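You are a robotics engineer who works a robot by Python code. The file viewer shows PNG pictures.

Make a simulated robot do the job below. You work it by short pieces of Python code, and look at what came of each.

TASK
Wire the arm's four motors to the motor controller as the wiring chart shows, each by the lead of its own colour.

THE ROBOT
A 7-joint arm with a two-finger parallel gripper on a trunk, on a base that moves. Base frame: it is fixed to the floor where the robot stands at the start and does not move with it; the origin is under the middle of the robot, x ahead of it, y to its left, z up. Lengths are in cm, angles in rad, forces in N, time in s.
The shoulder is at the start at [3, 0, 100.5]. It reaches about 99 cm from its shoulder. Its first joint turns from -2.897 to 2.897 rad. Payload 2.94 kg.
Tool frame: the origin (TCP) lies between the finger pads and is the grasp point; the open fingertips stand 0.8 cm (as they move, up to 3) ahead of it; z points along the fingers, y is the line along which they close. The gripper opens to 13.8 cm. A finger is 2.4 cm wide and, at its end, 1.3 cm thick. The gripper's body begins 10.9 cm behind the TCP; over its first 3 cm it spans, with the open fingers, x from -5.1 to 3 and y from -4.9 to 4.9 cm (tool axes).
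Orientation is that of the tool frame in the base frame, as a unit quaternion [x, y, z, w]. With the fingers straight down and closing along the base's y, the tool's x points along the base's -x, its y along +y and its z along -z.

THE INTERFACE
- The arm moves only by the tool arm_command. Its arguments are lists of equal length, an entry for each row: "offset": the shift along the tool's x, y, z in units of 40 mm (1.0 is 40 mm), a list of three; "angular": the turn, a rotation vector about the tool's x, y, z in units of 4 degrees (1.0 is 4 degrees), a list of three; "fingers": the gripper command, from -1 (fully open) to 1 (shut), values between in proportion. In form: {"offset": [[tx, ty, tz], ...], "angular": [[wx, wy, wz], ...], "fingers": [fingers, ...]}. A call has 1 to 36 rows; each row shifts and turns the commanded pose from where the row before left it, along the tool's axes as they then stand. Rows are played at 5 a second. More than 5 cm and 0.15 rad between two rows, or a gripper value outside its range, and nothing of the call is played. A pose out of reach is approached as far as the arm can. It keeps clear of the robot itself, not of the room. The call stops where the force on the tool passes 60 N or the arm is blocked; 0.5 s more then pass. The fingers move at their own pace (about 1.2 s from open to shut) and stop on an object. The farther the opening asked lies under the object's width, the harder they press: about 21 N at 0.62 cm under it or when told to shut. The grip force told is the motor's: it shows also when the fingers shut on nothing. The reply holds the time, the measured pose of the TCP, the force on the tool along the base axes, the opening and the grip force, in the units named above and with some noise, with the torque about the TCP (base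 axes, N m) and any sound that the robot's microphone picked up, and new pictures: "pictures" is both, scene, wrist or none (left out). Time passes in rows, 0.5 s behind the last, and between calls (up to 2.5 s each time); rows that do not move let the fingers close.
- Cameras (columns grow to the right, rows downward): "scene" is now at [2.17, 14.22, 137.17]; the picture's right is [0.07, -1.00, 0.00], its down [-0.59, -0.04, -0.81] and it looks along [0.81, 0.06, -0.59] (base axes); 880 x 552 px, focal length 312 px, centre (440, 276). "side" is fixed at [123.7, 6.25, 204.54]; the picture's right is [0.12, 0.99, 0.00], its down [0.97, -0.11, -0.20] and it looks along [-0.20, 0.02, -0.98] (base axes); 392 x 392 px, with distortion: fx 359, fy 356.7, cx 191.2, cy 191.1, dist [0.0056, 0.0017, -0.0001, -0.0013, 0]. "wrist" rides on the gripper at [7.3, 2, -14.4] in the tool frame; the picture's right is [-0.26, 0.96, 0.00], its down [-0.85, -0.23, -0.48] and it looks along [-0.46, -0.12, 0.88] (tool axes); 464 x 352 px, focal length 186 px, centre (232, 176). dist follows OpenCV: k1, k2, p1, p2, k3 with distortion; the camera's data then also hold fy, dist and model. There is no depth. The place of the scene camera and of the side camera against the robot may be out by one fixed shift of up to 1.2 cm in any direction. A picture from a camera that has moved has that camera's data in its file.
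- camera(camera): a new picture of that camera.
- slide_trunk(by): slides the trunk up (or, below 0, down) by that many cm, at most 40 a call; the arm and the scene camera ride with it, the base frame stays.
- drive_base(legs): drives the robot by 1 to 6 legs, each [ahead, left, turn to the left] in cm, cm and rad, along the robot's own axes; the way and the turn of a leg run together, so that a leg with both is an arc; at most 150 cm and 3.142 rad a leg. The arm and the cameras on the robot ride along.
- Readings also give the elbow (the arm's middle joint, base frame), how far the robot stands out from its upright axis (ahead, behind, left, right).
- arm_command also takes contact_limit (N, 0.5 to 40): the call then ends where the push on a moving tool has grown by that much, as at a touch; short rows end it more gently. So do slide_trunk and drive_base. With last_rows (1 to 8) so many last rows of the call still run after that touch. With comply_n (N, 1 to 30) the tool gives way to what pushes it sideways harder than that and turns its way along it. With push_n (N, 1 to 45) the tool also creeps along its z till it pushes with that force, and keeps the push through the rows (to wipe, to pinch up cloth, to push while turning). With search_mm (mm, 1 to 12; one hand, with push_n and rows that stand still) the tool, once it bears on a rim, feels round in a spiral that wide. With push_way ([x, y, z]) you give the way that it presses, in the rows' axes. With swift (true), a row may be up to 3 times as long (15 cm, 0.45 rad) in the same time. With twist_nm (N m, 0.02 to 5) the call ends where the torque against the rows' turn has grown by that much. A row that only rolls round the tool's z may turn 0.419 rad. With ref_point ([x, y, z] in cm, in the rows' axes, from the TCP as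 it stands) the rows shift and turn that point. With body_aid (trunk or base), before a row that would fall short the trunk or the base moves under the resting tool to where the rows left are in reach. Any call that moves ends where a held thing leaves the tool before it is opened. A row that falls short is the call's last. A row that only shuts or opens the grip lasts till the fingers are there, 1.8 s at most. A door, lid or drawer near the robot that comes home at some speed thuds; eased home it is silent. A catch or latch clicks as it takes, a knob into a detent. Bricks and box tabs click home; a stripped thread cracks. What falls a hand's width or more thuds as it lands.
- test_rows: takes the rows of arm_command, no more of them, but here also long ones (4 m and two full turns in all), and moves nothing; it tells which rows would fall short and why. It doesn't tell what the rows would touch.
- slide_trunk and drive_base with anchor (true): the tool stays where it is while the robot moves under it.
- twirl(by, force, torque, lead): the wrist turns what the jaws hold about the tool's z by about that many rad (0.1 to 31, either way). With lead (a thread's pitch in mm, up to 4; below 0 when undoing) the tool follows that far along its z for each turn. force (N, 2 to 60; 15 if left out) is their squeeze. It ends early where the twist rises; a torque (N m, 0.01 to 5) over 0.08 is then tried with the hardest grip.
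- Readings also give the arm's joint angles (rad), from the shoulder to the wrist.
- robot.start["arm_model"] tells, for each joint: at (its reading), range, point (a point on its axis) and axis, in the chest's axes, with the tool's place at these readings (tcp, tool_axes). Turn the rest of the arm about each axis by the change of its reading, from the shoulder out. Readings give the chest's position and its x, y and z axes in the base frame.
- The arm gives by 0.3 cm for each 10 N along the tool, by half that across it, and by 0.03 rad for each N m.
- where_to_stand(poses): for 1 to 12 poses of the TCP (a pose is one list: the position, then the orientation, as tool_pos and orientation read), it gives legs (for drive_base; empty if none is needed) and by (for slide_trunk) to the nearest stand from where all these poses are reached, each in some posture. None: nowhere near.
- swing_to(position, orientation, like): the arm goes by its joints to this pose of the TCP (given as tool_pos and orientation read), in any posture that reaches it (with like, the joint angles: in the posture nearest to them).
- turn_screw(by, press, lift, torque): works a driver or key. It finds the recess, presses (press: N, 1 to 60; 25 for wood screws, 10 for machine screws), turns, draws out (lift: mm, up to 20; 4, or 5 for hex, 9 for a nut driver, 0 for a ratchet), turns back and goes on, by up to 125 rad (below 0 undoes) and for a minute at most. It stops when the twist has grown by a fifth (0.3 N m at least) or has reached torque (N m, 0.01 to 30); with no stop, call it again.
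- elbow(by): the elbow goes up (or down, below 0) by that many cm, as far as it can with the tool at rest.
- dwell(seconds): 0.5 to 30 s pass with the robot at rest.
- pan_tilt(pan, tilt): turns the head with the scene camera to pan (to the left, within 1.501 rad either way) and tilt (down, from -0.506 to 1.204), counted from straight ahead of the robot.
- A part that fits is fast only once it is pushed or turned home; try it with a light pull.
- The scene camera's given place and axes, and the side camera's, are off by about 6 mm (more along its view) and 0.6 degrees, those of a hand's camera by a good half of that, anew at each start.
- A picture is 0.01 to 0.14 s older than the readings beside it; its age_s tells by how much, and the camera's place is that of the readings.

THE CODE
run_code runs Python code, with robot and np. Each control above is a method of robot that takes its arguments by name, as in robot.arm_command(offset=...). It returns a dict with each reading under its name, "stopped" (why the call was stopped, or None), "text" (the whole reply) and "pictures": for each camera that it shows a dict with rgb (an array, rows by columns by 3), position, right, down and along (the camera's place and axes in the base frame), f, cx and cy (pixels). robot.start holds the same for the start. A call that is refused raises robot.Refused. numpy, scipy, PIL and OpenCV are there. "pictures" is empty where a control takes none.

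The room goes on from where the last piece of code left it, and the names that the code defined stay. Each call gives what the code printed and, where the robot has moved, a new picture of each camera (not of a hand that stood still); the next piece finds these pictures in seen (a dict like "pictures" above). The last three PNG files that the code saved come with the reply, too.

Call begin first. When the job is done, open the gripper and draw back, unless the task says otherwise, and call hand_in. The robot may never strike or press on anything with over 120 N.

Request:
begin()

```text
The code runs in /workdir/runs/start0.
t: 0.0
tool_pos: [34.62, -25.75, 98.35]
orientation: [0.0, 1.0, 0.0, 0.001]
force: [-0.7, 0.5, -0.3]
torque: [-0.01, -0.03, -0.01]
opening: 13.77
grasp_force: 0.0
joint angles: [0.473, 0.11, -0.232, 1.859, 0.028, 1.175, -0.714]
elbow: [9.16, -3.81, 136.19]
trunk travel left (down, up): [-22.5, 22.9]
robot x, y, heading: [-0.55, 0.11, -0.01]
stands out: [39.7, 28.3, 28.3, 35.3]
chest position: [0.03, -0.05, 100.35]
chest axes: [[1.0, 0.0, 0.0], [0.0, 1.0, 0.0], [0.0, 0.0, 1.0]]
head pan, tilt: [0.07, 0.627]
at 0 s; pictures: scene, wrist, side
```

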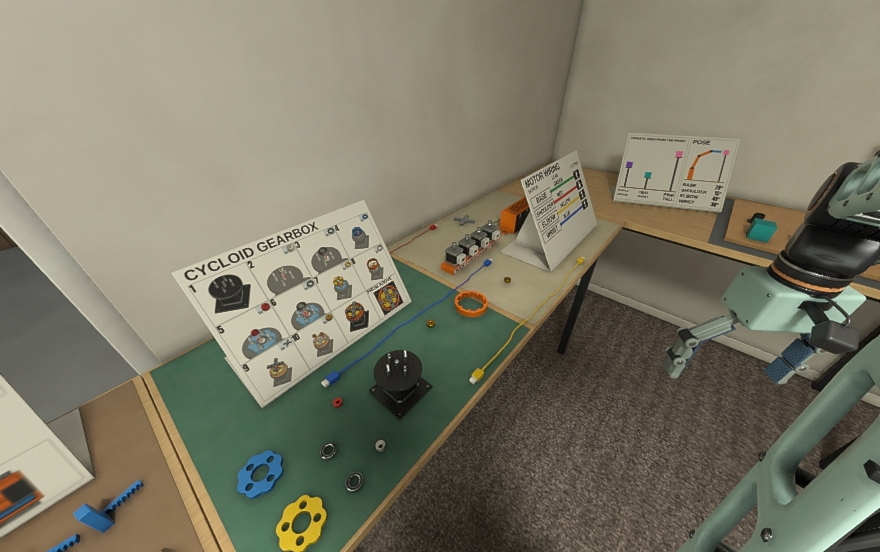

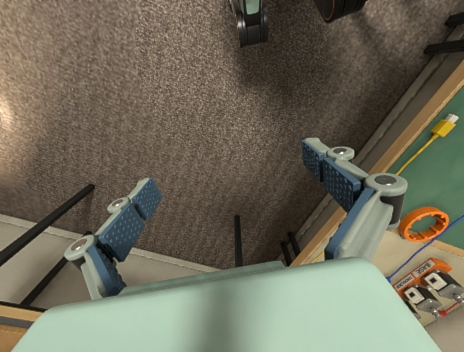

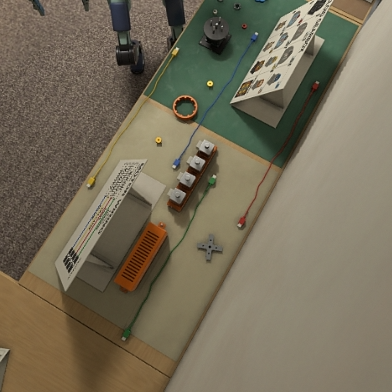

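```python
from PIL import Image
import cv2
print(robot.start.keys())
for k,v in robot.start.items():
    if k not in('pictures','text'): print(k,v)
for k,p in robot.start['pictures'].items():
    print(k,{a:(b if a!='rgb' else b.shape) for a,b in p.items()})
def crop(p,box,s,name):
    im=Image.fromarray(p['rgb'] if isinstance(p,dict) else p).crop(box)
    im=im.resize((int(im.width*s),int(im.height*s)),Image.BICUBIC); im.save(name)
crop(robot.start['pictures']['scene'],(380,130,640,330),4,'a.png')
crop(robot.start['pictures']['side'],(0,0,392,392),3,'b.png')
```

```text
dict_keys(['stopped', 'text', 't', 'tool_pos', 'orientation', 'force', 'torque', 'opening', 'grasp_force', 'joint angles', 'elbow', 'trunk travel left (down, up)', 'robot x, y, heading', 'stands out', 'chest position', 'chest axes', 'head pan, tilt', 'pictures', 'arm_model'])
stopped None
t 0.0
tool_pos [34.62, -25.75, 98.35]
orientation [0.0, 1.0, 0.0, 0.001]
force [-0.7, 0.5, -0.3]
torque [-0.01, -0.03, -0.01]
opening 13.77
grasp_force 0.0
joint angles [0.473, 0.11, -0.232, 1.859, 0.028, 1.175, -0.714]
elbow [9.16, -3.81, 136.19]
trunk travel left (down, up) [-22.5, 22.9]
robot x, y, heading [-0.55, 0.11, -0.01]
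stands out [39.7, 28.3, 28.3, 35.3]
chest position [0.03, -0.05, 100.35]
chest axes [[1.0, 0.0, 0.0], [0.0, 1.0, 0.0], [0.0, 0.0, 1.0]]
head pan, tilt [0.07, 0.627]
arm_model {'at': [0.47298, 0.11065, -0.23178, 1.85912, 0.0274, 1.17496, -0.71384], 'range': [[-2.86234, 2.86234], [-1.46608, 2.05949], [-2.56563, 2.56563], [0.03491, 2.56563], [-2.86234, 2.86234], [-2.00713, 2.00713], [-3.00197, 3.00197]], 'point': [[3.0, 0.0, -14.0], [3.0, 0.0, 0.0], [4.06, -0.54, 10.73], [9.13, -4.02, 35.41], [17.99, -11.58, 34.25], [34.59, -25.96, 25.07], [34.59, -25.96, 18.07]], 'axis': [[0.0, 0.0, -1.0], [0.4555, 0.8902, 0.0], [0.0983, -0.0503, 0.9939], [0.6466, 0.7624, -0.0254], [0.6973, -0.6042, -0.3856], [0.6548, 0.7558, 0.0], [0.0, 0.0, -1.0]], 'slides': [False, False, False, False, False, False, False], 'tcp': [34.59, -25.96, -2.13], 'tool_axes': [[-1.0, 0.0001, 0.0], [0.0001, 1.0, 0.0], [0.0, 0.0, -1.0]]}
scene {'position': array([  2.17,  14.22, 137.17]), 'right': array([ 0.0704, -0.9975,  0.    ]), 'down': array([-0.5856, -0.0414, -0.8096]), 'along': array([ 0.8076,  0.057 , -0.587 ]), 'f': 311.9, 'cx': 440.0, 'cy': 276.0, 'age_s': 0.03, 'rgb': (552, 880, 3)}
wrist {'position': array([ 27.41, -23.95, 112.77]), 'right': array([2.621e-01, 9.650e-01, 5.000e-04]), 'down': array([ 0.8492, -0.2309,  0.4748]), 'along': array([ 0.4583, -0.1241, -0.8801]), 'f': 185.9, 'cx': 232.0, 'cy': 176.0, 'age_s': 0.025, 'rgb': (352, 464, 3)}
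side {'position': array([123.7 ,   6.25, 204.54]), 'right': array([0.1159, 0.9933, 0.    ]), 'down': array([ 0.9725, -0.1135, -0.2033]), 'along': array([-0.202 ,  0.0236, -0.9791]), 'f': 359.0, 'cx': 191.2, 'cy': 191.1, 'fy': 356.7, 'dist': array([ 0.0056,  0.0017, -0.0001, -0.0013,  0.    ]), 'model': 'radial', 'age_s': 0.08, 'rgb': (392, 392, 3)}
at 0 s; pictures: a.png, b.png
```

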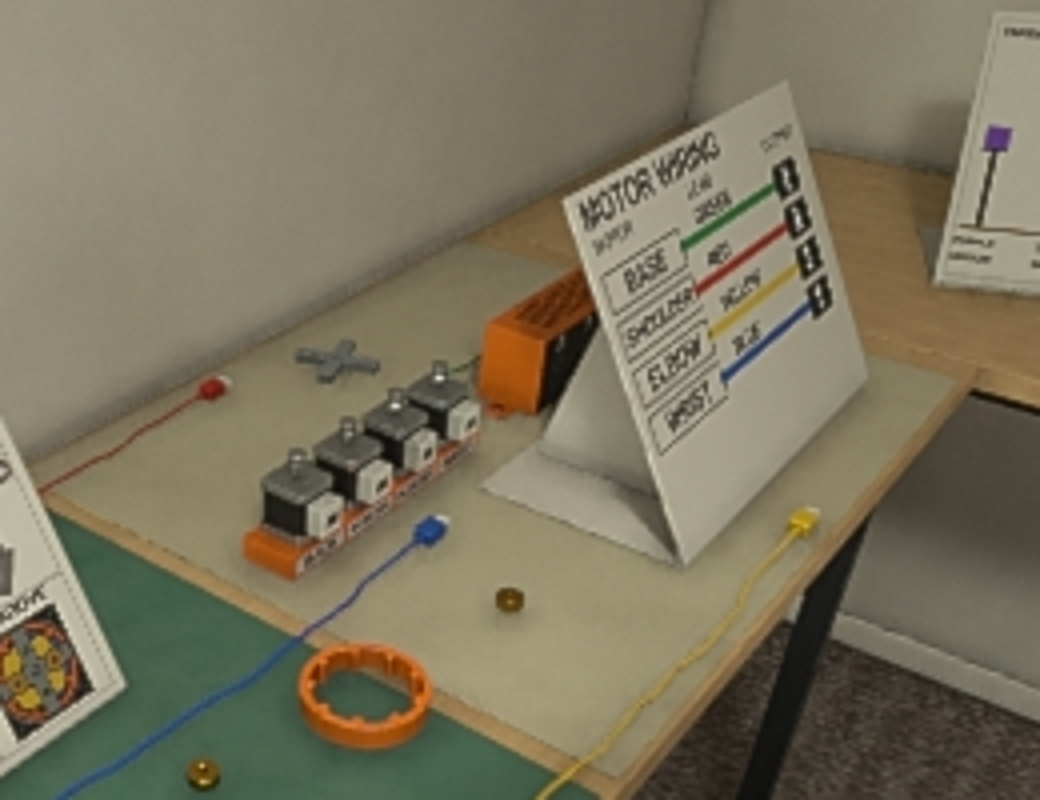

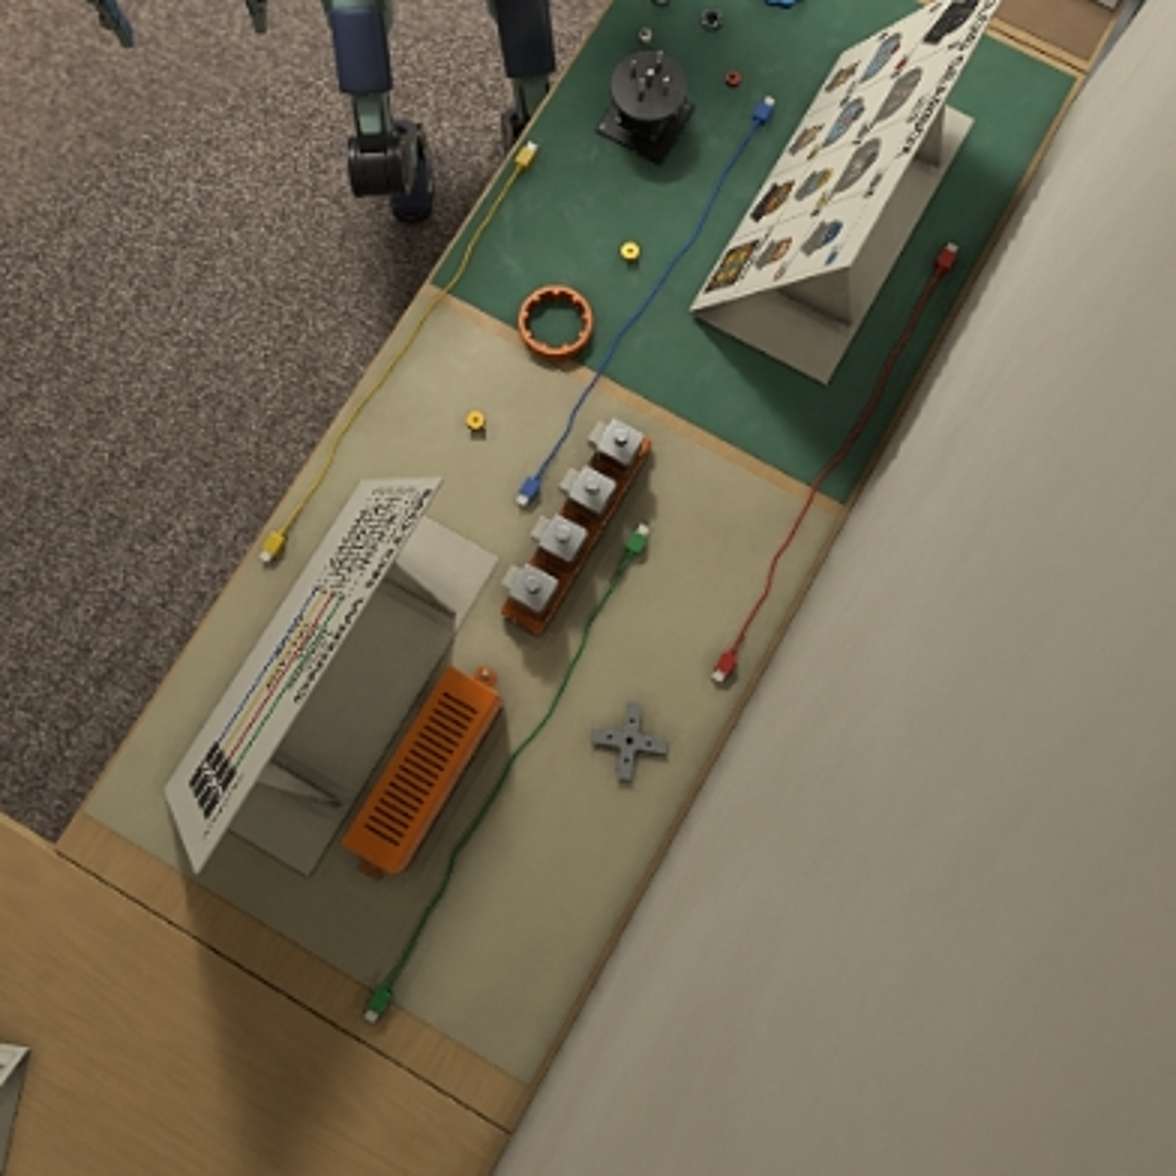

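```python
from scipy.spatial.transform import Rotation as Rot
np.set_printoptions(precision=2,suppress=True,linewidth=150)
def ray(p,u,v):
    fy=p.get('fy',p['f'])
    if 'dist' in p:
        K=np.array([[p['f'],0,p['cx']],[0,fy,p['cy']],[0,0,1]])
        x,y=cv2.undistortPoints(np.array([[[u,v]]],float),K,np.array(p['dist']))[0,0]
    else: x=(u-p['cx'])/p['f'];y=(v-p['cy'])/fy
    d=x*np.array(p['right'])+y*np.array(p['down'])+np.array(p['along'])
    return np.array(p['position'],float),d/np.linalg.norm(d)
def onz(p,u,v,z):
    o,d=ray(p,u,v); return o+d*(z-o[2])/d[2]
def proj(p,X):
    d=np.array(X,float)-p['position']; z=d@p['along']
    x=d@p['right']/z;y=d@p['down']/z
    if 'dist' in p:
        k1,k2,p1,p2,k3=p['dist'];r2=x*x+y*y;k=1+k1*r2+k2*r2*r2+k3*r2**3
        x,y=x*k+2*p1*x*y+p2*(r2+2*x*x),y*k+p1*(r2+2*y*y)+2*p2*x*y
    return np.stack([p['cx']+p['f']*x,p['cy']+p.get('fy',p['f'])*y],-1)
def tri(obs):
    A=np.zeros((3,3));b=np.zeros(3)
    for p,u,v in obs:
        o,d=ray(p,u,v);M=np.eye(3)-np.outer(d,d);A+=M;b+=M@o
    X=np.linalg.solve(A,b)
    return X,[np.round(proj(p,X)-[u,v],1).tolist() for p,u,v in obs]
S0=robot.start['pictures']['scene'];D0=robot.start['pictures']['side']
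def t2(a,b): return tri([(S0,380+a[0]/4,130+a[1]/4),(D0,b[0]/3,b[1]/3)])
for n,a,b in [('ring',(365,685),(555,320)),('nut',(510,598),(476,420)),('nut2',(203,772),(630,251)),('yellow',(803,521),(273,546)),('blue',(430,530),(528,490)),('red',(212,388),(725,664)),('cross',(338,360),(629,741)),
 ('m1',(297,453),(622,440)),('m4',(440,365),(533,587)),('chartTL',(564,198),(442,478)),('chartTR',(786,80),(197,872)),('chartBL',(684,566),(360,481)),('chartBR',(868,378),(165,795)),('foot',(481,487),(497,558)),('ctrl',(484,324),(503,700)),('tablecorner',(975,370),(55,850))]:
    print(n,*t2(a,b))
```

```text
ring [66.69 10.48 82.3 ] [[-0.6, -0.1], [-0.4, -0.0]]
nut [78.17 -0.42 81.67] [[-0.7, -0.0], [-0.5, -0.0]]
nut2 [58.31 20.73 81.7 ] [[-0.9, -0.1], [-0.6, 0.1]]
yellow [ 90.89 -25.55  81.39] [[-0.5, 0.0], [-0.4, -0.1]]
blue [87.54  4.91 81.32] [[-0.4, -0.0], [-0.3, -0.0]]
red [110.96  24.92  81.51] [[-0.8, -0.1], [-0.9, 0.1]]
cross [118.37  12.82  81.31] [[-0.9, -0.1], [-1.1, 0.1]]
m1 [85.3  15.96 89.35] [[-0.8, -0.1], [-0.7, 0.1]]
m4 [100.95   4.21  89.49] [[-0.7, -0.0], [-0.7, -0.0]]
chartTL [ 92.91  -2.74 106.84] [[-0.3, 0.0], [-0.3, -0.0]]
chartTR [126.32 -27.39 107.08] [[-0.9, 0.2], [-1.2, -0.1]]
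chartBL [ 84.07 -14.73  81.15] [[-0.0, -0.0], [-0.0, -0.0]]
chartBR [118.19 -39.53  81.12] [[-1.0, 0.1], [-1.1, -0.2]]
foot [95.27  0.25 80.87] [[-0.8, -0.0], [-0.7, -0.0]]
ctrl [112.69  -0.53  88.16] [[-1.1, -0.0], [-1.3, -0.0]]
tablecorner [122.81 -52.09  80.18] [[-0.6, 0.1], [-0.7, -0.1]]
at 0 s; pictures: none, as the robot has not moved
```

```python
r=robot.pan_tilt(pan=-0.7,tilt=0.7); Image.fromarray(r['pictures']['scene']['rgb']).save('a.png')
r=robot.pan_tilt(pan=-1.4,tilt=0.8); Image.fromarray(r['pictures']['scene']['rgb']).save('b.png')
r=robot.pan_tilt(pan=0.6,tilt=1.2); Image.fromarray(r['pictures']['scene']['rgb']).save('c.png')
print(r['text'])
```

```text
t: 5.3
tool_pos: [34.62, -25.75, 98.35]
orientation: [0.0, 1.0, 0.0, 0.001]
force: [-0.1, -0.3, 0.1]
torque: [-0.02, -0.01, 0.01]
opening: 13.77
grasp_force: 0.1
joint angles: [0.473, 0.11, -0.232, 1.859, 0.028, 1.175, -0.714]
elbow: [9.16, -3.81, 136.19]
trunk travel left (down, up): [-22.5, 22.9]
robot x, y, heading: [-0.55, 0.11, -0.01]
stands out: [39.7, 28.3, 28.3, 35.3]
chest position: [0.03, -0.05, 100.35]
chest axes: [[1.0, 0.0, 0.0], [0.0, 1.0, 0.0], [0.0, 0.0, 1.0]]
head pan, tilt: [0.6, 1.201]
at 5 s; pictures: scene, wrist, side, a.png, b.png, c.png
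```

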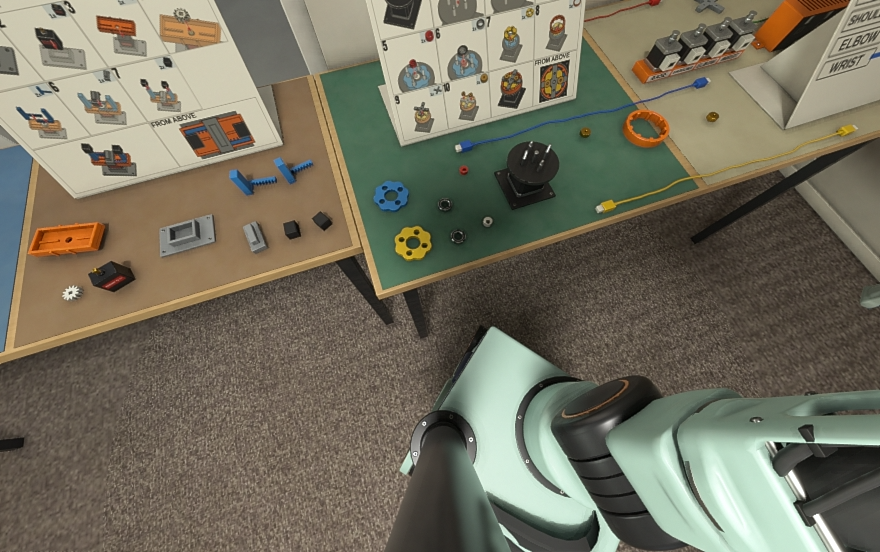

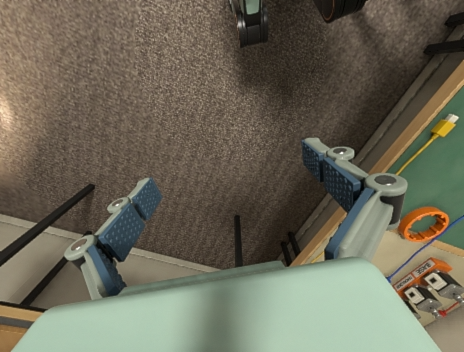

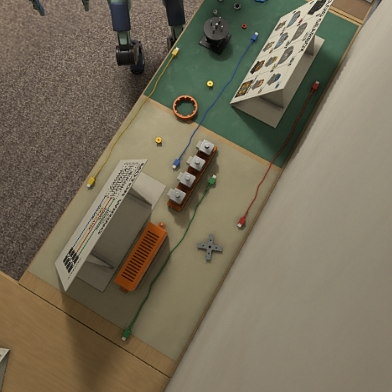

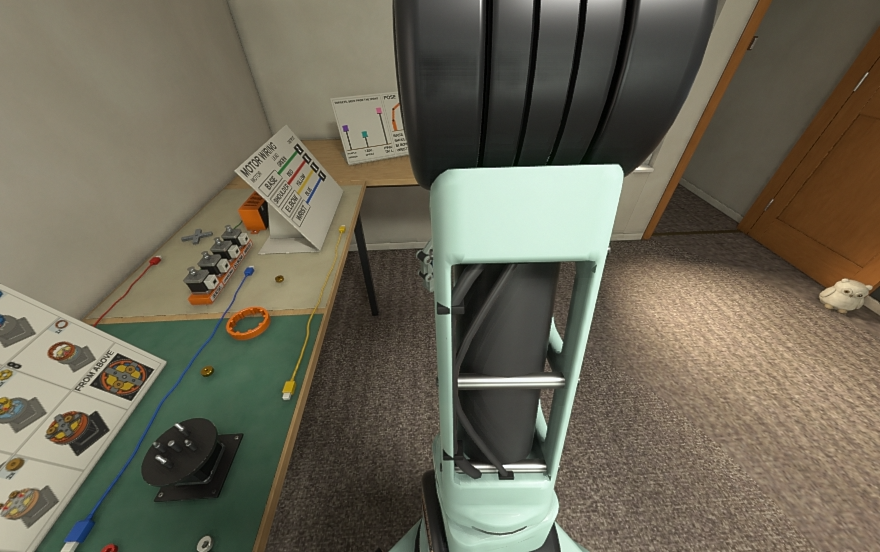

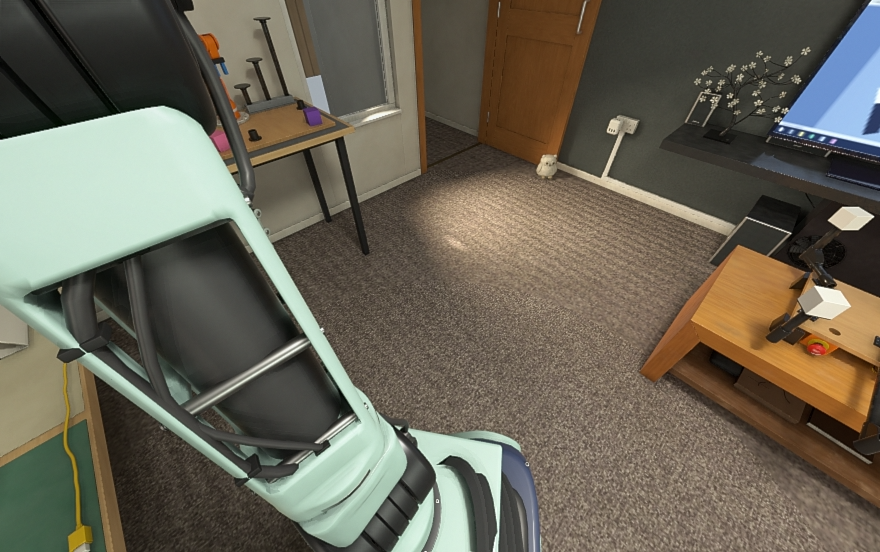

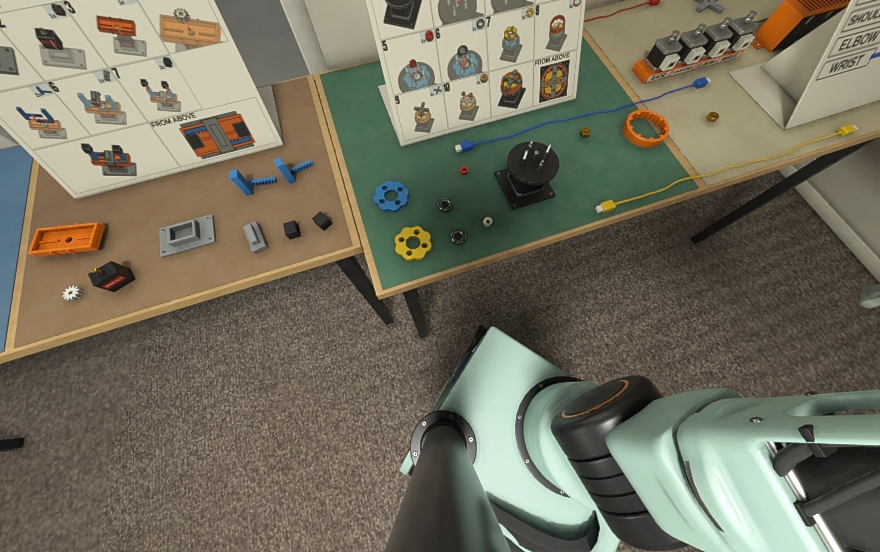

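```python
TH=np.arctan2(0.809,0.588)
Uh=np.array([np.sin(TH),-np.cos(TH),0]);Vh=np.array([np.cos(TH),np.sin(TH),0]);Zh=np.array([0,0,1.])
RT=np.stack([Uh,Vh,Zh],1)  # table->base
def T(X): return np.array(X,float)@RT
def B(X): return np.array(X,float)@RT.T
r=robot.slide_trunk(by=15); print(r['stopped'])
r=robot.pan_tilt(pan=0.0,tilt=0.8)
r=robot.drive_base(legs=[[21,-27,0],[0,0,TH+0.01],[0,-45,0]])
print(r['text']); print(T([*r['robot x, y, heading'][:2],0]),T(r['tool_pos']))
```

```text
None
t: 18.5
tool_pos: [99.1, -39.58, 113.33]
orientation: [-0.461, 0.887, 0.001, 0.0]
force: [-0.3, 0.7, -0.4]
torque: [-0.01, -0.01, 0.01]
opening: 13.77
grasp_force: 0.1
joint angles: [0.478, 0.11, -0.227, 1.857, 0.026, 1.18, -0.714]
elbow: [66.36, -47.83, 150.73]
trunk travel left (down, up): [-37.3, 8.0]
robot x, y, heading: [57.85, -53.23, 0.965]
stands out: [39.7, 28.3, 28.3, 35.3]
chest position: [57.8, -53.2, 115.38]
chest axes: [[0.5731, 0.8195, 0.0], [-0.8195, 0.5731, 0.0004], [0.0004, -0.0002, 1.0]]
head pan, tilt: [-0.002, 0.798]
[78.09 -9.05  0.  ] [103.43  26.25 113.33]
at 19 s; pictures: scene, wrist, side
```

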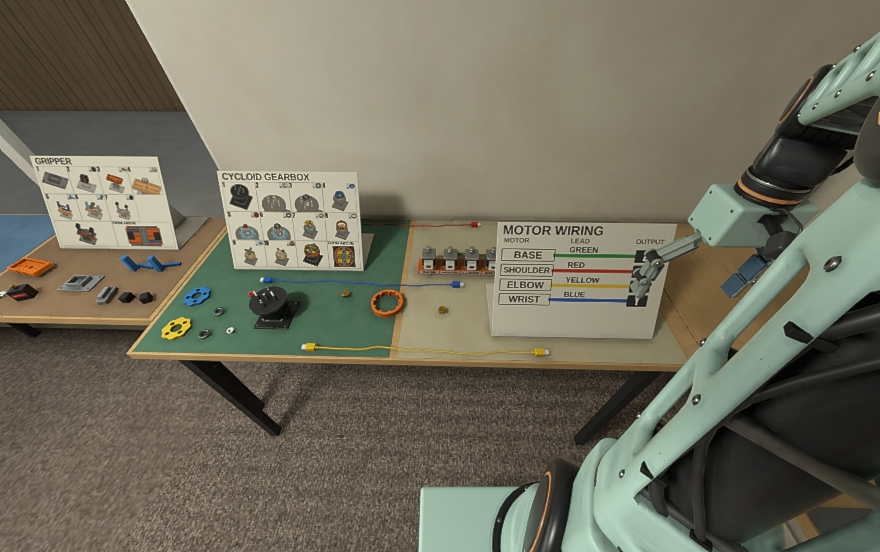

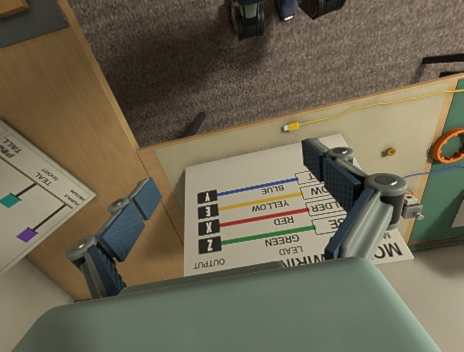

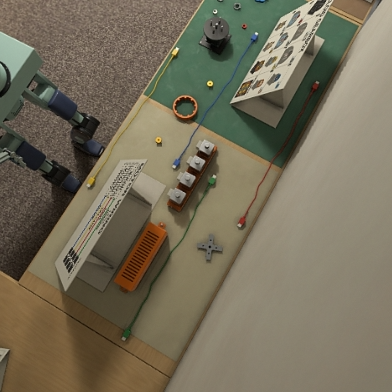

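```python
im=Image.fromarray(seen['wrist']['rgb']).crop((170,120,430,300)).rotate(180).resize((1040,720),Image.BICUBIC);im.save('a.png')
crop(seen['scene'],(400,200,700,380),4,'b.png')
S1=seen['scene'];W1=seen['wrist']
print({k:v for k,v in S1.items() if k!='rgb'})
```

```text
{'position': array([ 47.6 , -44.31, 150.35]), 'right': array([ 0.82, -0.57, -0.  ]), 'down': array([-0.41, -0.59, -0.7 ]), 'along': array([ 0.4 ,  0.57, -0.72]), 'f': 311.9, 'cx': 440.0, 'cy': 276.0, 'age_s': 0.039}
at 19 s; pictures: a.png, b.png
```

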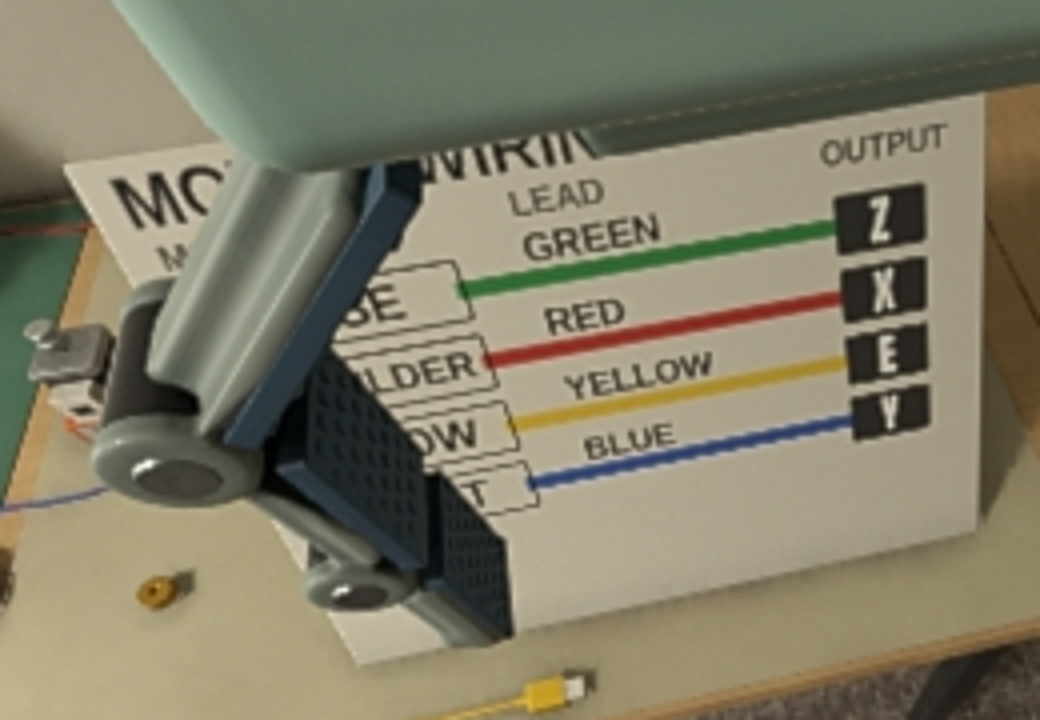

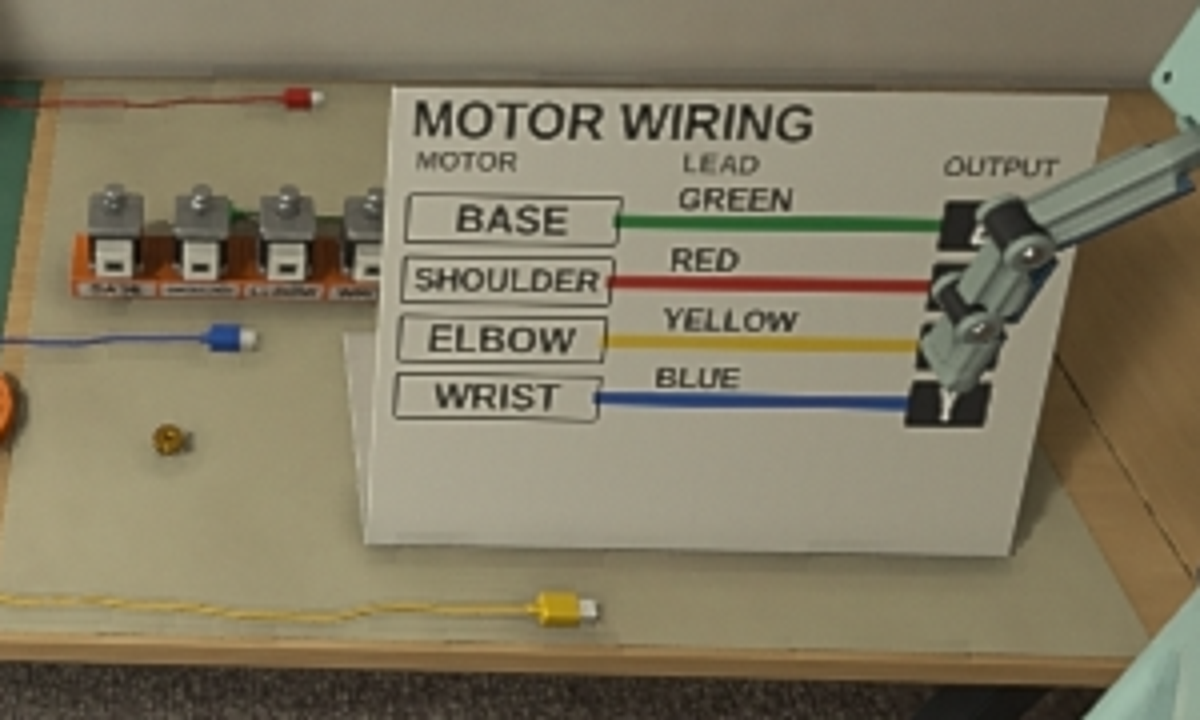

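```python
R0=np.array([[0,-1,0],[-1,0,0],[0,0,-1.]]).T
def ori(yaw=0,pitch=0,roll=0):
    return (Rot.from_euler('z',yaw,degrees=True)*Rot.from_euler('x',pitch,degrees=True)*Rot.from_euler('y',roll,degrees=True)).as_matrix()@R0
ST={'r':r,'w':13.8}
def upd(r): ST['r']=r; return r
def pose(r=None):
    r=r or ST['r']
    return T(r['tool_pos']),RT.T@Rot.from_quat(r['orientation']).as_matrix()
def ypr(R): return Rot.from_matrix(R@R0.T).as_euler('ZXY',degrees=True)
def fing(w): return float(np.clip(1-2*w/13.8,-1,1))
def mkrows(wps,step=2.5,astep=0.1,start=None):
    p,R=start or pose(); off=[];ang=[]
    for q,Q in wps:
        q=p if q is None else np.array(q,float); Q=R if Q is None else Q
        rv=Rot.from_matrix(R.T@Q).as_rotvec()
        n=int(max(1,np.ceil(np.linalg.norm(q-p)/step-1e-6),np.ceil(np.linalg.norm(rv)/astep-1e-6)))
        d=(q-p)/n
        for i in range(n):
            off.append((R.T@d/4).tolist());ang.append((np.degrees(rv/n)/4).tolist())
            R=R@Rot.from_rotvec(rv/n).as_matrix()
        p=q
    return off,ang
def show(r=None,tag=''):
    r=r or ST['r'];p,R=pose(r)
    print(tag,'t',r['t'],'p',p,'ypr',ypr(R),'F',T(r['force']),'M',T(r['torque']),'open',r['opening'],'gf',r['grasp_force'],'stop',r['stopped'])
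    ex=[l for l in r['text'].split('\n') if not any(l.startswith(k) for k in('t:','tool_pos','orientation','force:','torque','opening','grasp_force','joint angles','elbow','trunk travel','robot x','stands out','chest','head pan'))]
    if any(ex): print('   ',ex)
def path(wps,w=None,step=2.5,astep=0.1,hold=0,quiet=False,**kw):
    if w is not None: ST['w']=w
    off,ang=mkrows(wps,step,astep)
    off+=[[0,0,0]]*hold;ang+=[[0,0,0]]*hold
    n=len(off);k=int(np.ceil(n/36));m=int(np.ceil(n/k))
    for i in range(0,n,m):
        r=upd(robot.arm_command(offset=off[i:i+m],angular=ang[i:i+m],fingers=[fing(ST['w'])]*len(off[i:i+m]),**kw))
        if r['stopped']: break
    if not quiet or r['stopped']: show(r)
    return r
def go(p=None,R=None,**kw): return path([(p,R)],**kw)
def rel(d,**kw): return go(pose()[0]+np.array(d,float),None,**kw)
def grip(w,n=1,**kw):
    ST['w']=w
    r=upd(robot.arm_command(offset=[[0,0,0]]*n,angular=[[0,0,0]]*n,fingers=[fing(w)]*n,**kw));show(r);return r
def test(wps):
    off,ang=mkrows(wps,step=8,astep=0.3)
    r=robot.test_rows(offset=off,angular=ang,fingers=[fing(ST['w'])]*len(off));print(r['text']);return r
def toT(p):
    q=dict(p)
    for k in('position','right','down','along'): q[k]=T(p[k])
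    return q
def cam(c='wrist'):
    r=robot.camera(camera=c); return toT(r['pictures'][c])
DT=toT(D0)
for n,(u,v) in dict(backedge1=(848,505),backedge2=(530,1095),backedge0=(1078,72),front1=(430,285),front2=(58,848),redL=(946,257),redR=(725,664),greenL=(637,542),greenR=(379,1000),blueL=(763,111),blueR=(528,490),yelL=(526,156),yelR=(273,546),ring=(555,320),nut=(476,420),nut2=(630,251),cross=(629,741),gchartFR=(692,310),gchartBR=(826,384),gchartBL=(972,120),footBL=(497,558),footBR=(307,874)).items():
    print(n,onz(DT,u/3,v/3,80.8))
test([([100,45,128],ori())])
```

```text
backedge1 [50.7  89.55 80.8 ]
backedge2 [125.98  89.15  80.8 ]
backedge0 [-16.41  89.53  80.8 ]
front1 [50.64 31.62 80.8 ]
front2 [129.39  30.68  80.8 ]
redL [15.74 85.87 80.8 ]
redR [74.79 85.68 80.8 ]
greenL [67.   69.85 80.8 ]
greenR [125.67  70.12  80.8 ]
blueL [ 8.67 56.48 80.8 ]
blueR [67.75 55.44 80.8 ]
yelL [29.27 33.1  80.8 ]
yelR [88.46 32.7  80.8 ]
ring [47.11 47.45 80.8 ]
nut [63.16 45.57 80.8 ]
nut2 [34.39 51.03 80.8 ]
cross [87.97 80.28 80.8 ]
gchartFR [37.63 61.55 80.8 ]
gchartBR [38.24 80.38 80.8 ]
gchartBL [-3.33 80.51 80.8 ]
footBL [76.79 56.42 80.8 ]
footBR [118.28  56.25  80.8 ]
every row is in reach
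at 19 s; pictures: scene, wrist, side
```

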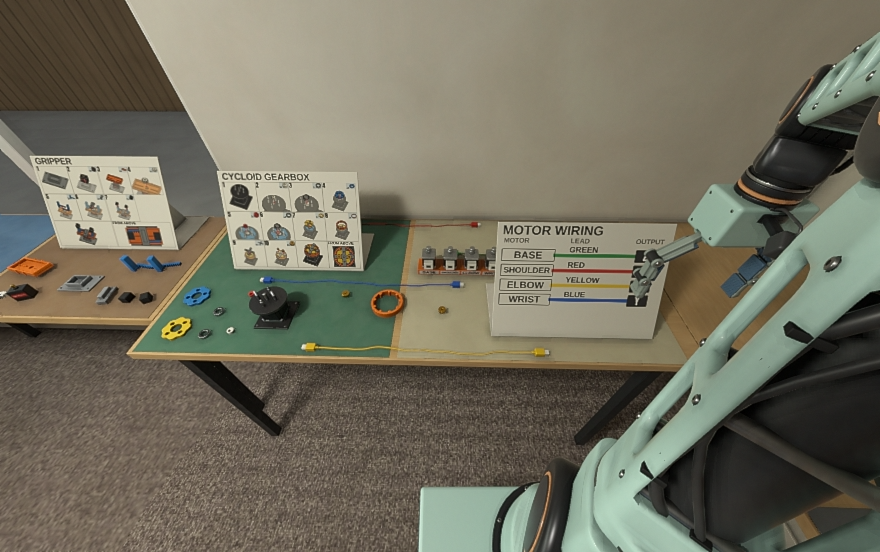

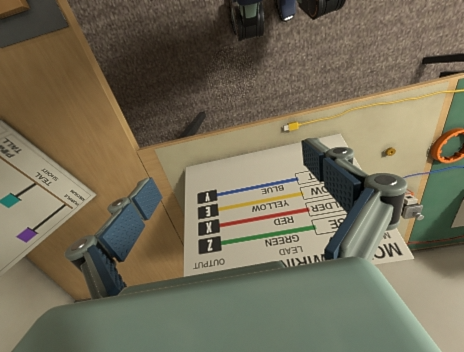

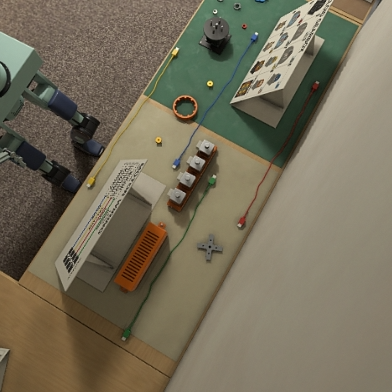

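```python
wps=[([95,32,120],ori()),([66,50,118],ori(-70,10)),([66,56,102],ori(-90,25))]
test(wps)
path(wps)
print(ST['r']['joint angles'],T(ST['r']['elbow']))
def wshow(p,name='a.png',s=2.5,box=None,rot=True):
    im=Image.fromarray(p['rgb'])
    if box: im=im.crop(box)
    im=im.resize((int(im.width*s),int(im.height*s)),Image.BICUBIC)
    if rot: im=im.rotate(180)
    im.save(name)
W2=cam();wshow(W2)
```

```text
every row is in reach
 t 24.2 p [ 65.94  55.79 101.97] ypr [-89.85  24.94  -0.19] F [ 0.4   0.29 -0.5 ] M [0.01 0.02 0.02] open 13.77 gf 0.2 stop None
    ["joints allow a turn about the tool's z of: [1.222, -5.236]"]
[-0.419, 0.974, -0.168, 0.88, -0.272, 1.45, 1.955] [ 65.11  23.15 132.71]
at 24 s; pictures: scene, wrist, side, a.png
```

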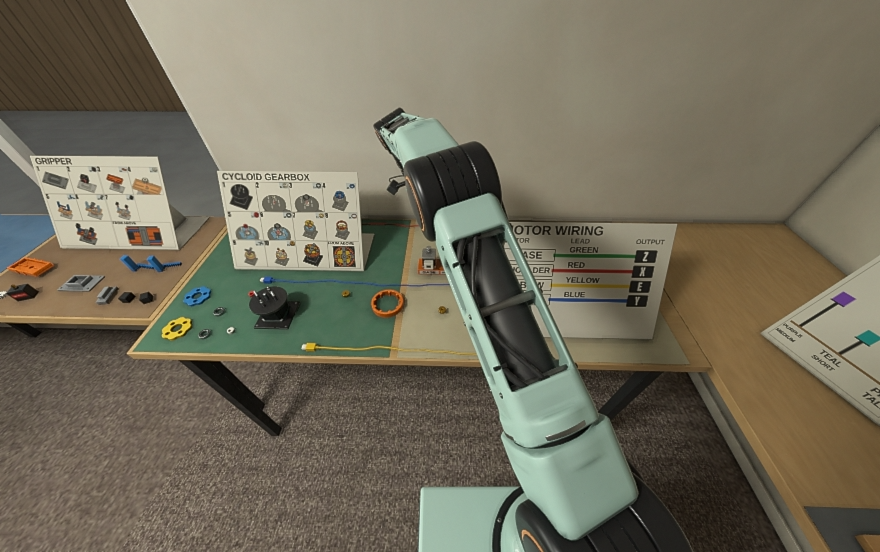

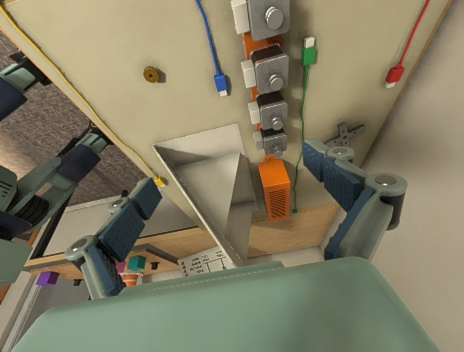

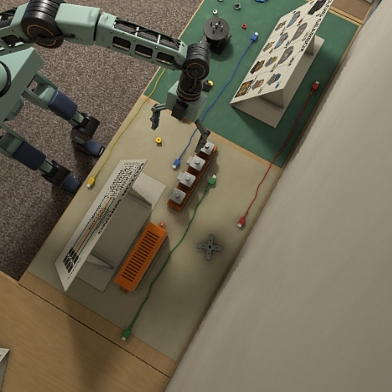

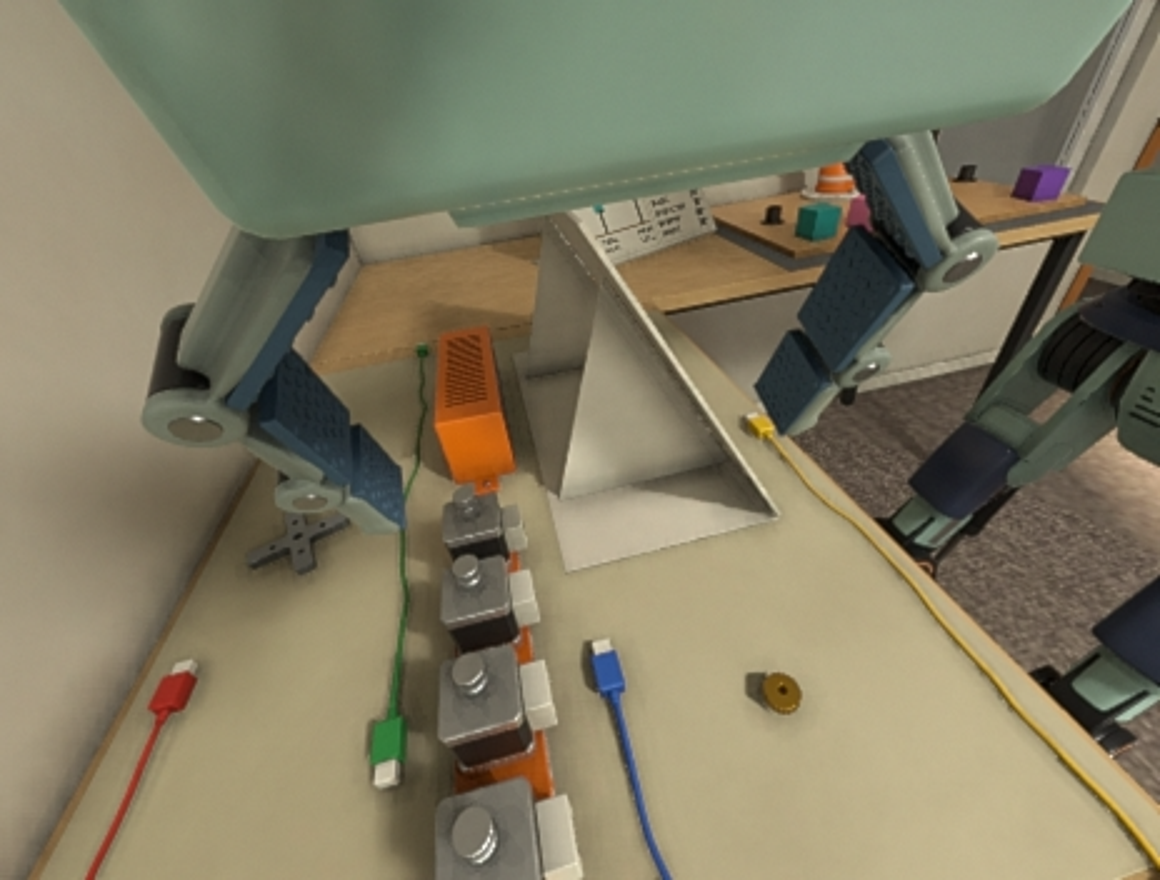

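```python
r=upd(robot.pan_tilt(pan=-0.8,tilt=0.7));S2=toT(r['pictures']['scene']);S0T=toT(S0)
for u,v in [(613,199),(724,211)]: print(onz(S0T,u,v,80.8))
S1T=toT(S1)
print(onz(S1T,762,333,80.8),onz(S1T,783,222,80.8),onz(S1T,712,368,80.8))
# chart corners
print('TL',tri([(S0T,380+564/4,130+198/4),(DT,442/3,478/3),(S1T,400+393/4,200+87/4)]))
print('TR',tri([(S0T,380+786/4,130+80/4),(DT,197/3,872/3),(S1T,400+1108/4,200+97/4)]))
print('BL',tri([(S0T,380+684/4,130+566/4),(DT,360/3,481/3),(S1T,400+366/4,200+544/4)]))
print('BR',tri([(S0T,380+868/4,130+378/4),(DT,165/3,795/3),(S1T,400+1008/4,200+555/4)]))
def w180(x,y,s=2.5): return 464-x/s,352-y/s
print(onz(W2,*w180(778,516),80.8),onz(W2,*w180(567,571),80.8))
```

```text
[151.76  40.39  80.8 ]
[168.49  -0.34  80.8 ]
[148.81  40.27  80.8 ] [191.31  90.21  80.8 ] [129.67  29.93  80.8 ]
TL (array([ 76.96,  52.44, 106.87]), [[-0.1, -0.3], [-0.6, 0.5], [-1.0, 0.1]])
TR (array([118.35,  52.07, 107.02]), [[-0.7, 0.3], [-1.3, -0.0], [-0.3, -0.3]])
BL (array([76.87, 37.63, 81.27]), [[-0.0, -0.8], [-0.1, 0.5], [-1.1, 0.7]])
BR (array([118.72,  37.59,  81.22]), [[-1.3, -0.0], [-0.8, -0.4], [0.6, 0.4]])
[76.95 37.8  80.8 ] [77.14 56.47 80.8 ]
at 26 s; pictures: scene, wrist, side
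```

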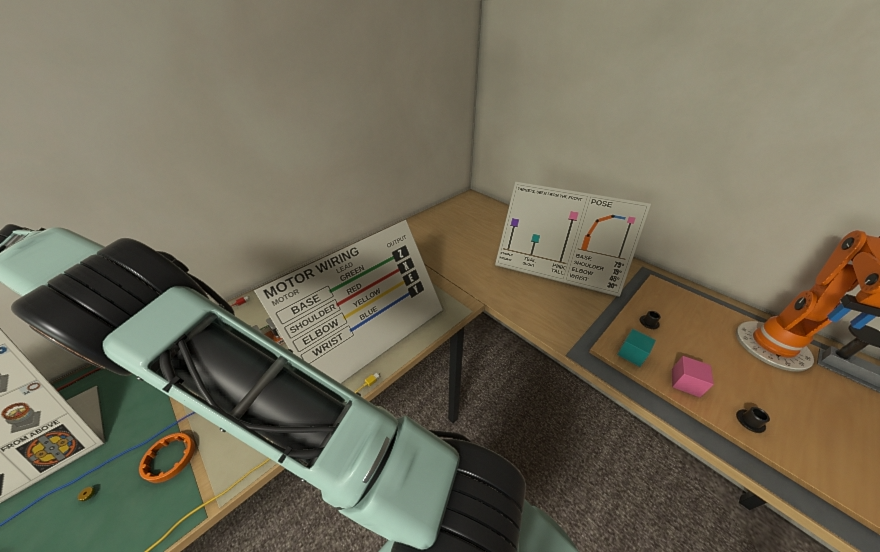

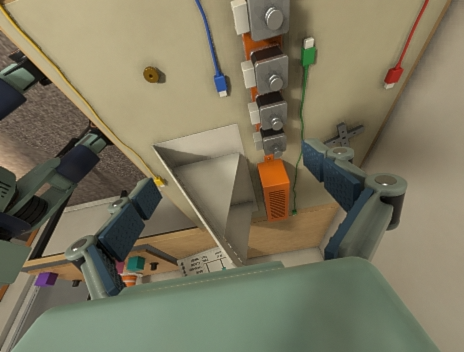

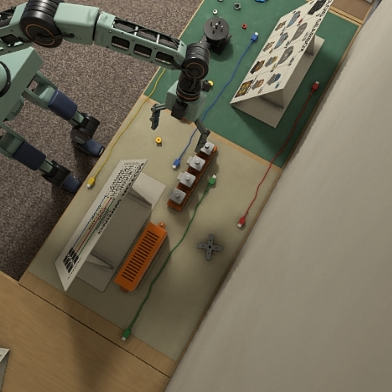

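```python
print('POSE BL',tri([(S0T,613.5,200),(S2,495,265)]), onz(S2,495,265,80.8),onz(S2,620,296,80.8))
print('mat',onz(S2,567,356,80.8),onz(S2,637,264,80.8),'edge',onz(S2,487,309,80.8))
go([72,45,122],ori(-90,0))
def Rx(a): return Rot.from_euler('x',a,degrees=True).as_matrix()
def Rz(a): return Rot.from_euler('z',a,degrees=True).as_matrix()
def P7(p,R): return [*B(p).tolist(),*Rot.from_matrix(RT@R).as_quat().tolist()]
Rg=Rx(-30)@ori(-90,0)
print(robot.where_to_stand(poses=[P7([97.8,52,106],Rg),P7([97.8,52,116],Rg),P7([132,42,106],Rz(90)@Rg)])['text'])
```

```text
POSE BL (array([148.48,  39.29,  81.41]), [[0.3, 0.4], [-0.3, -0.6]]) [148.94  39.42  80.8 ] [164.81   0.74  80.8 ]
mat [131.09   1.46  80.8 ] [186.44   3.13  80.8 ] edge [129.47  27.53  80.8 ]
 t 28.1 p [ 71.9   44.94 121.83] ypr [-90.1    0.25  -0.04] F [-0.04  0.22 -0.7 ] M [0.03 0.02 0.06] open 13.77 gf 0.0 stop None
    ["joints allow a turn about the tool's z of: [1.396, -4.887]"]
legs: [[22.5, -7.5, 0.0]]
by: 0.0
at 28 s; pictures: scene, wrist, side
```

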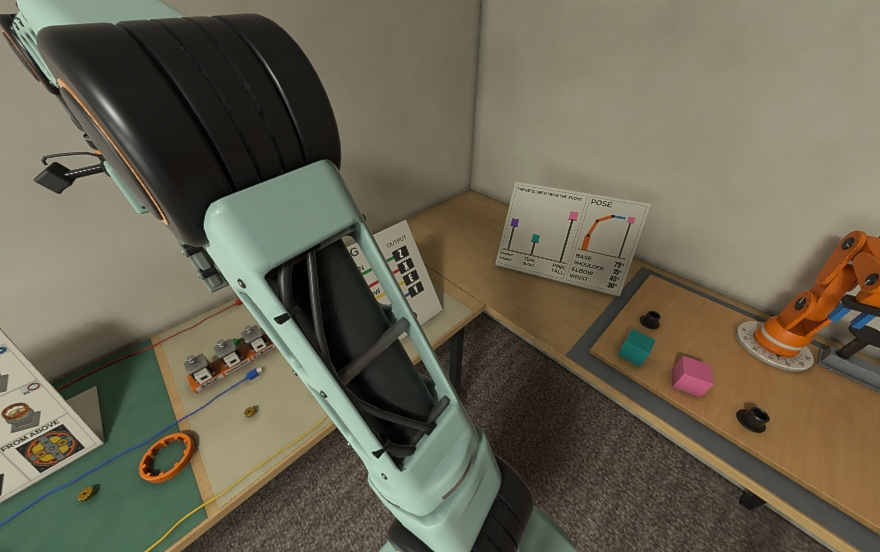

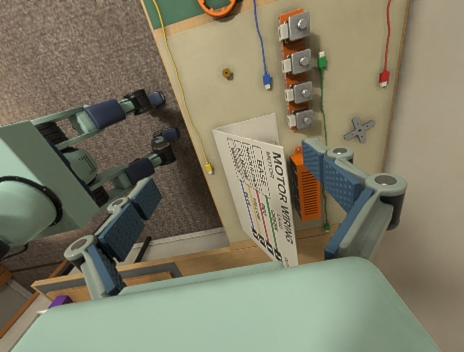

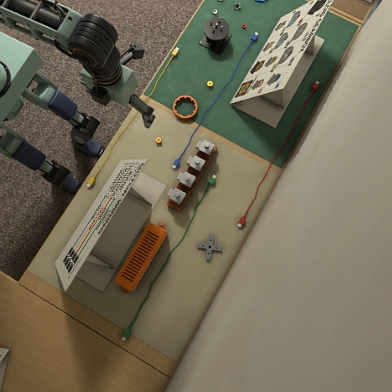

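```python
W3=toT(seen['wrist']);D3=toT(seen['side'])
crop(W3,(0,70,220,290),4,'a.png');crop(D3,(0,30,130,220),5,'b.png')
print(tri([(S1T,420,488),(D3,42,49)]))
```

```text
(array([60.71,  1.44, 99.49]), [[-6.6, -2.9], [-2.2, 2.0]])
at 28 s; pictures: a.png, b.png
```

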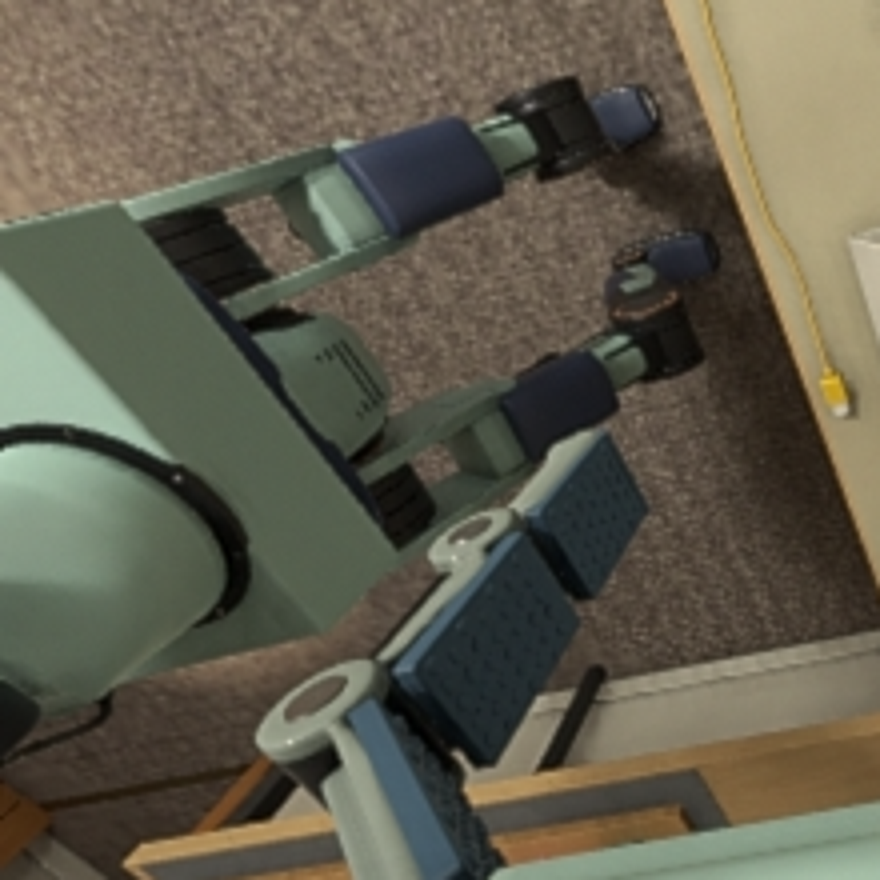

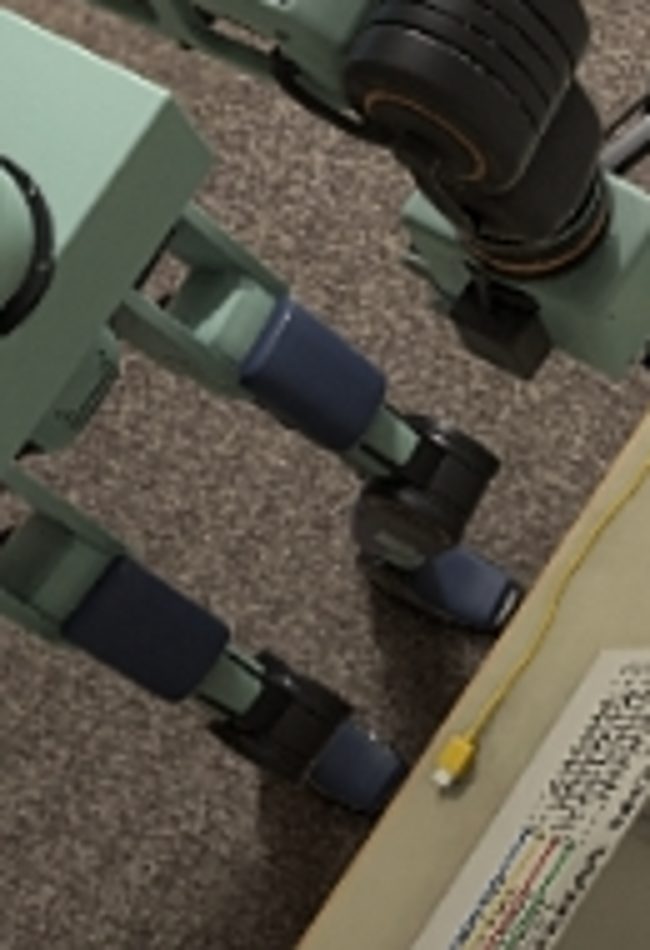

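```python
def t3(a,b): return tri([(W3,a[0]/4,70+a[1]/4),(D3,b[0]/5,30+b[1]/5)])
print('chest top',t3((0,258),(168,93)))
print('chest bottom',t3((120,203),(215,158)))
print('thigh pad top',t3((340,152),(287,298)))
print('thigh pad bot',t3((467,118),(385,378)))
print('knee',t3((578,78),(498,460)))
print('toe',t3((660,105),(515,605)))
```

```text
chest top (array([ 62.26,   1.23, 101.49]), [[-5.4, -1.6], [0.3, 2.2]])
chest bottom (array([61.45,  0.08, 93.02]), [[-0.8, -0.3], [0.1, 0.4]])
thigh pad top (array([61.17, -5.26, 67.84]), [[-0.0, -0.0], [0.0, -0.0]])
thigh pad bot (array([61.16,  1.29, 58.86]), [[-1.1, 0.0], [0.6, 0.7]])
knee (array([60.44,  9.43, 49.19]), [[-0.4, 0.1], [0.3, 0.2]])
toe (array([65.4 ,  3.43, 10.77]), [[-0.1, 0.1], [0.2, 0.0]])
at 28 s; pictures: none, as the robot has not moved
```

```python
def base():
    x,y,h=ST['r']['robot x, y, heading'];p=T([x,y,0]);return np.array([p[0],p[1],h-TH])
def drive_to(U,V,h=0,**kw):
    b=base();d=np.array([U-b[0],V-b[1]]);c,s=np.cos(b[2]),np.sin(b[2])
    ahead=-s*d[0]+c*d[1];left=-c*d[0]-s*d[1]
    r=upd(robot.drive_base(legs=[[float(ahead),float(left),float(h-b[2])]],**kw));show(r);print('base',base(),r['trunk travel left (down, up)']);return r
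drive_to(90,9)
dch=np.array([0,-0.497,-0.868])
top=np.array([97.7,52.4,106.9])
wps=[(top-8*dch,Rg)]
test(wps)
```

```text
t 30.0 p [ 85.19  62.72 121.77] ypr [-91.44   0.25  -0.03] F [-0.39  0.71  0.7 ] M [-0.02  0.01 -0.04] open 13.77 gf 0.0 stop None
base [90.03  8.73 -0.01] [-37.3, 8.0]
every row is in reach
at 30 s; pictures: scene, wrist, side
```

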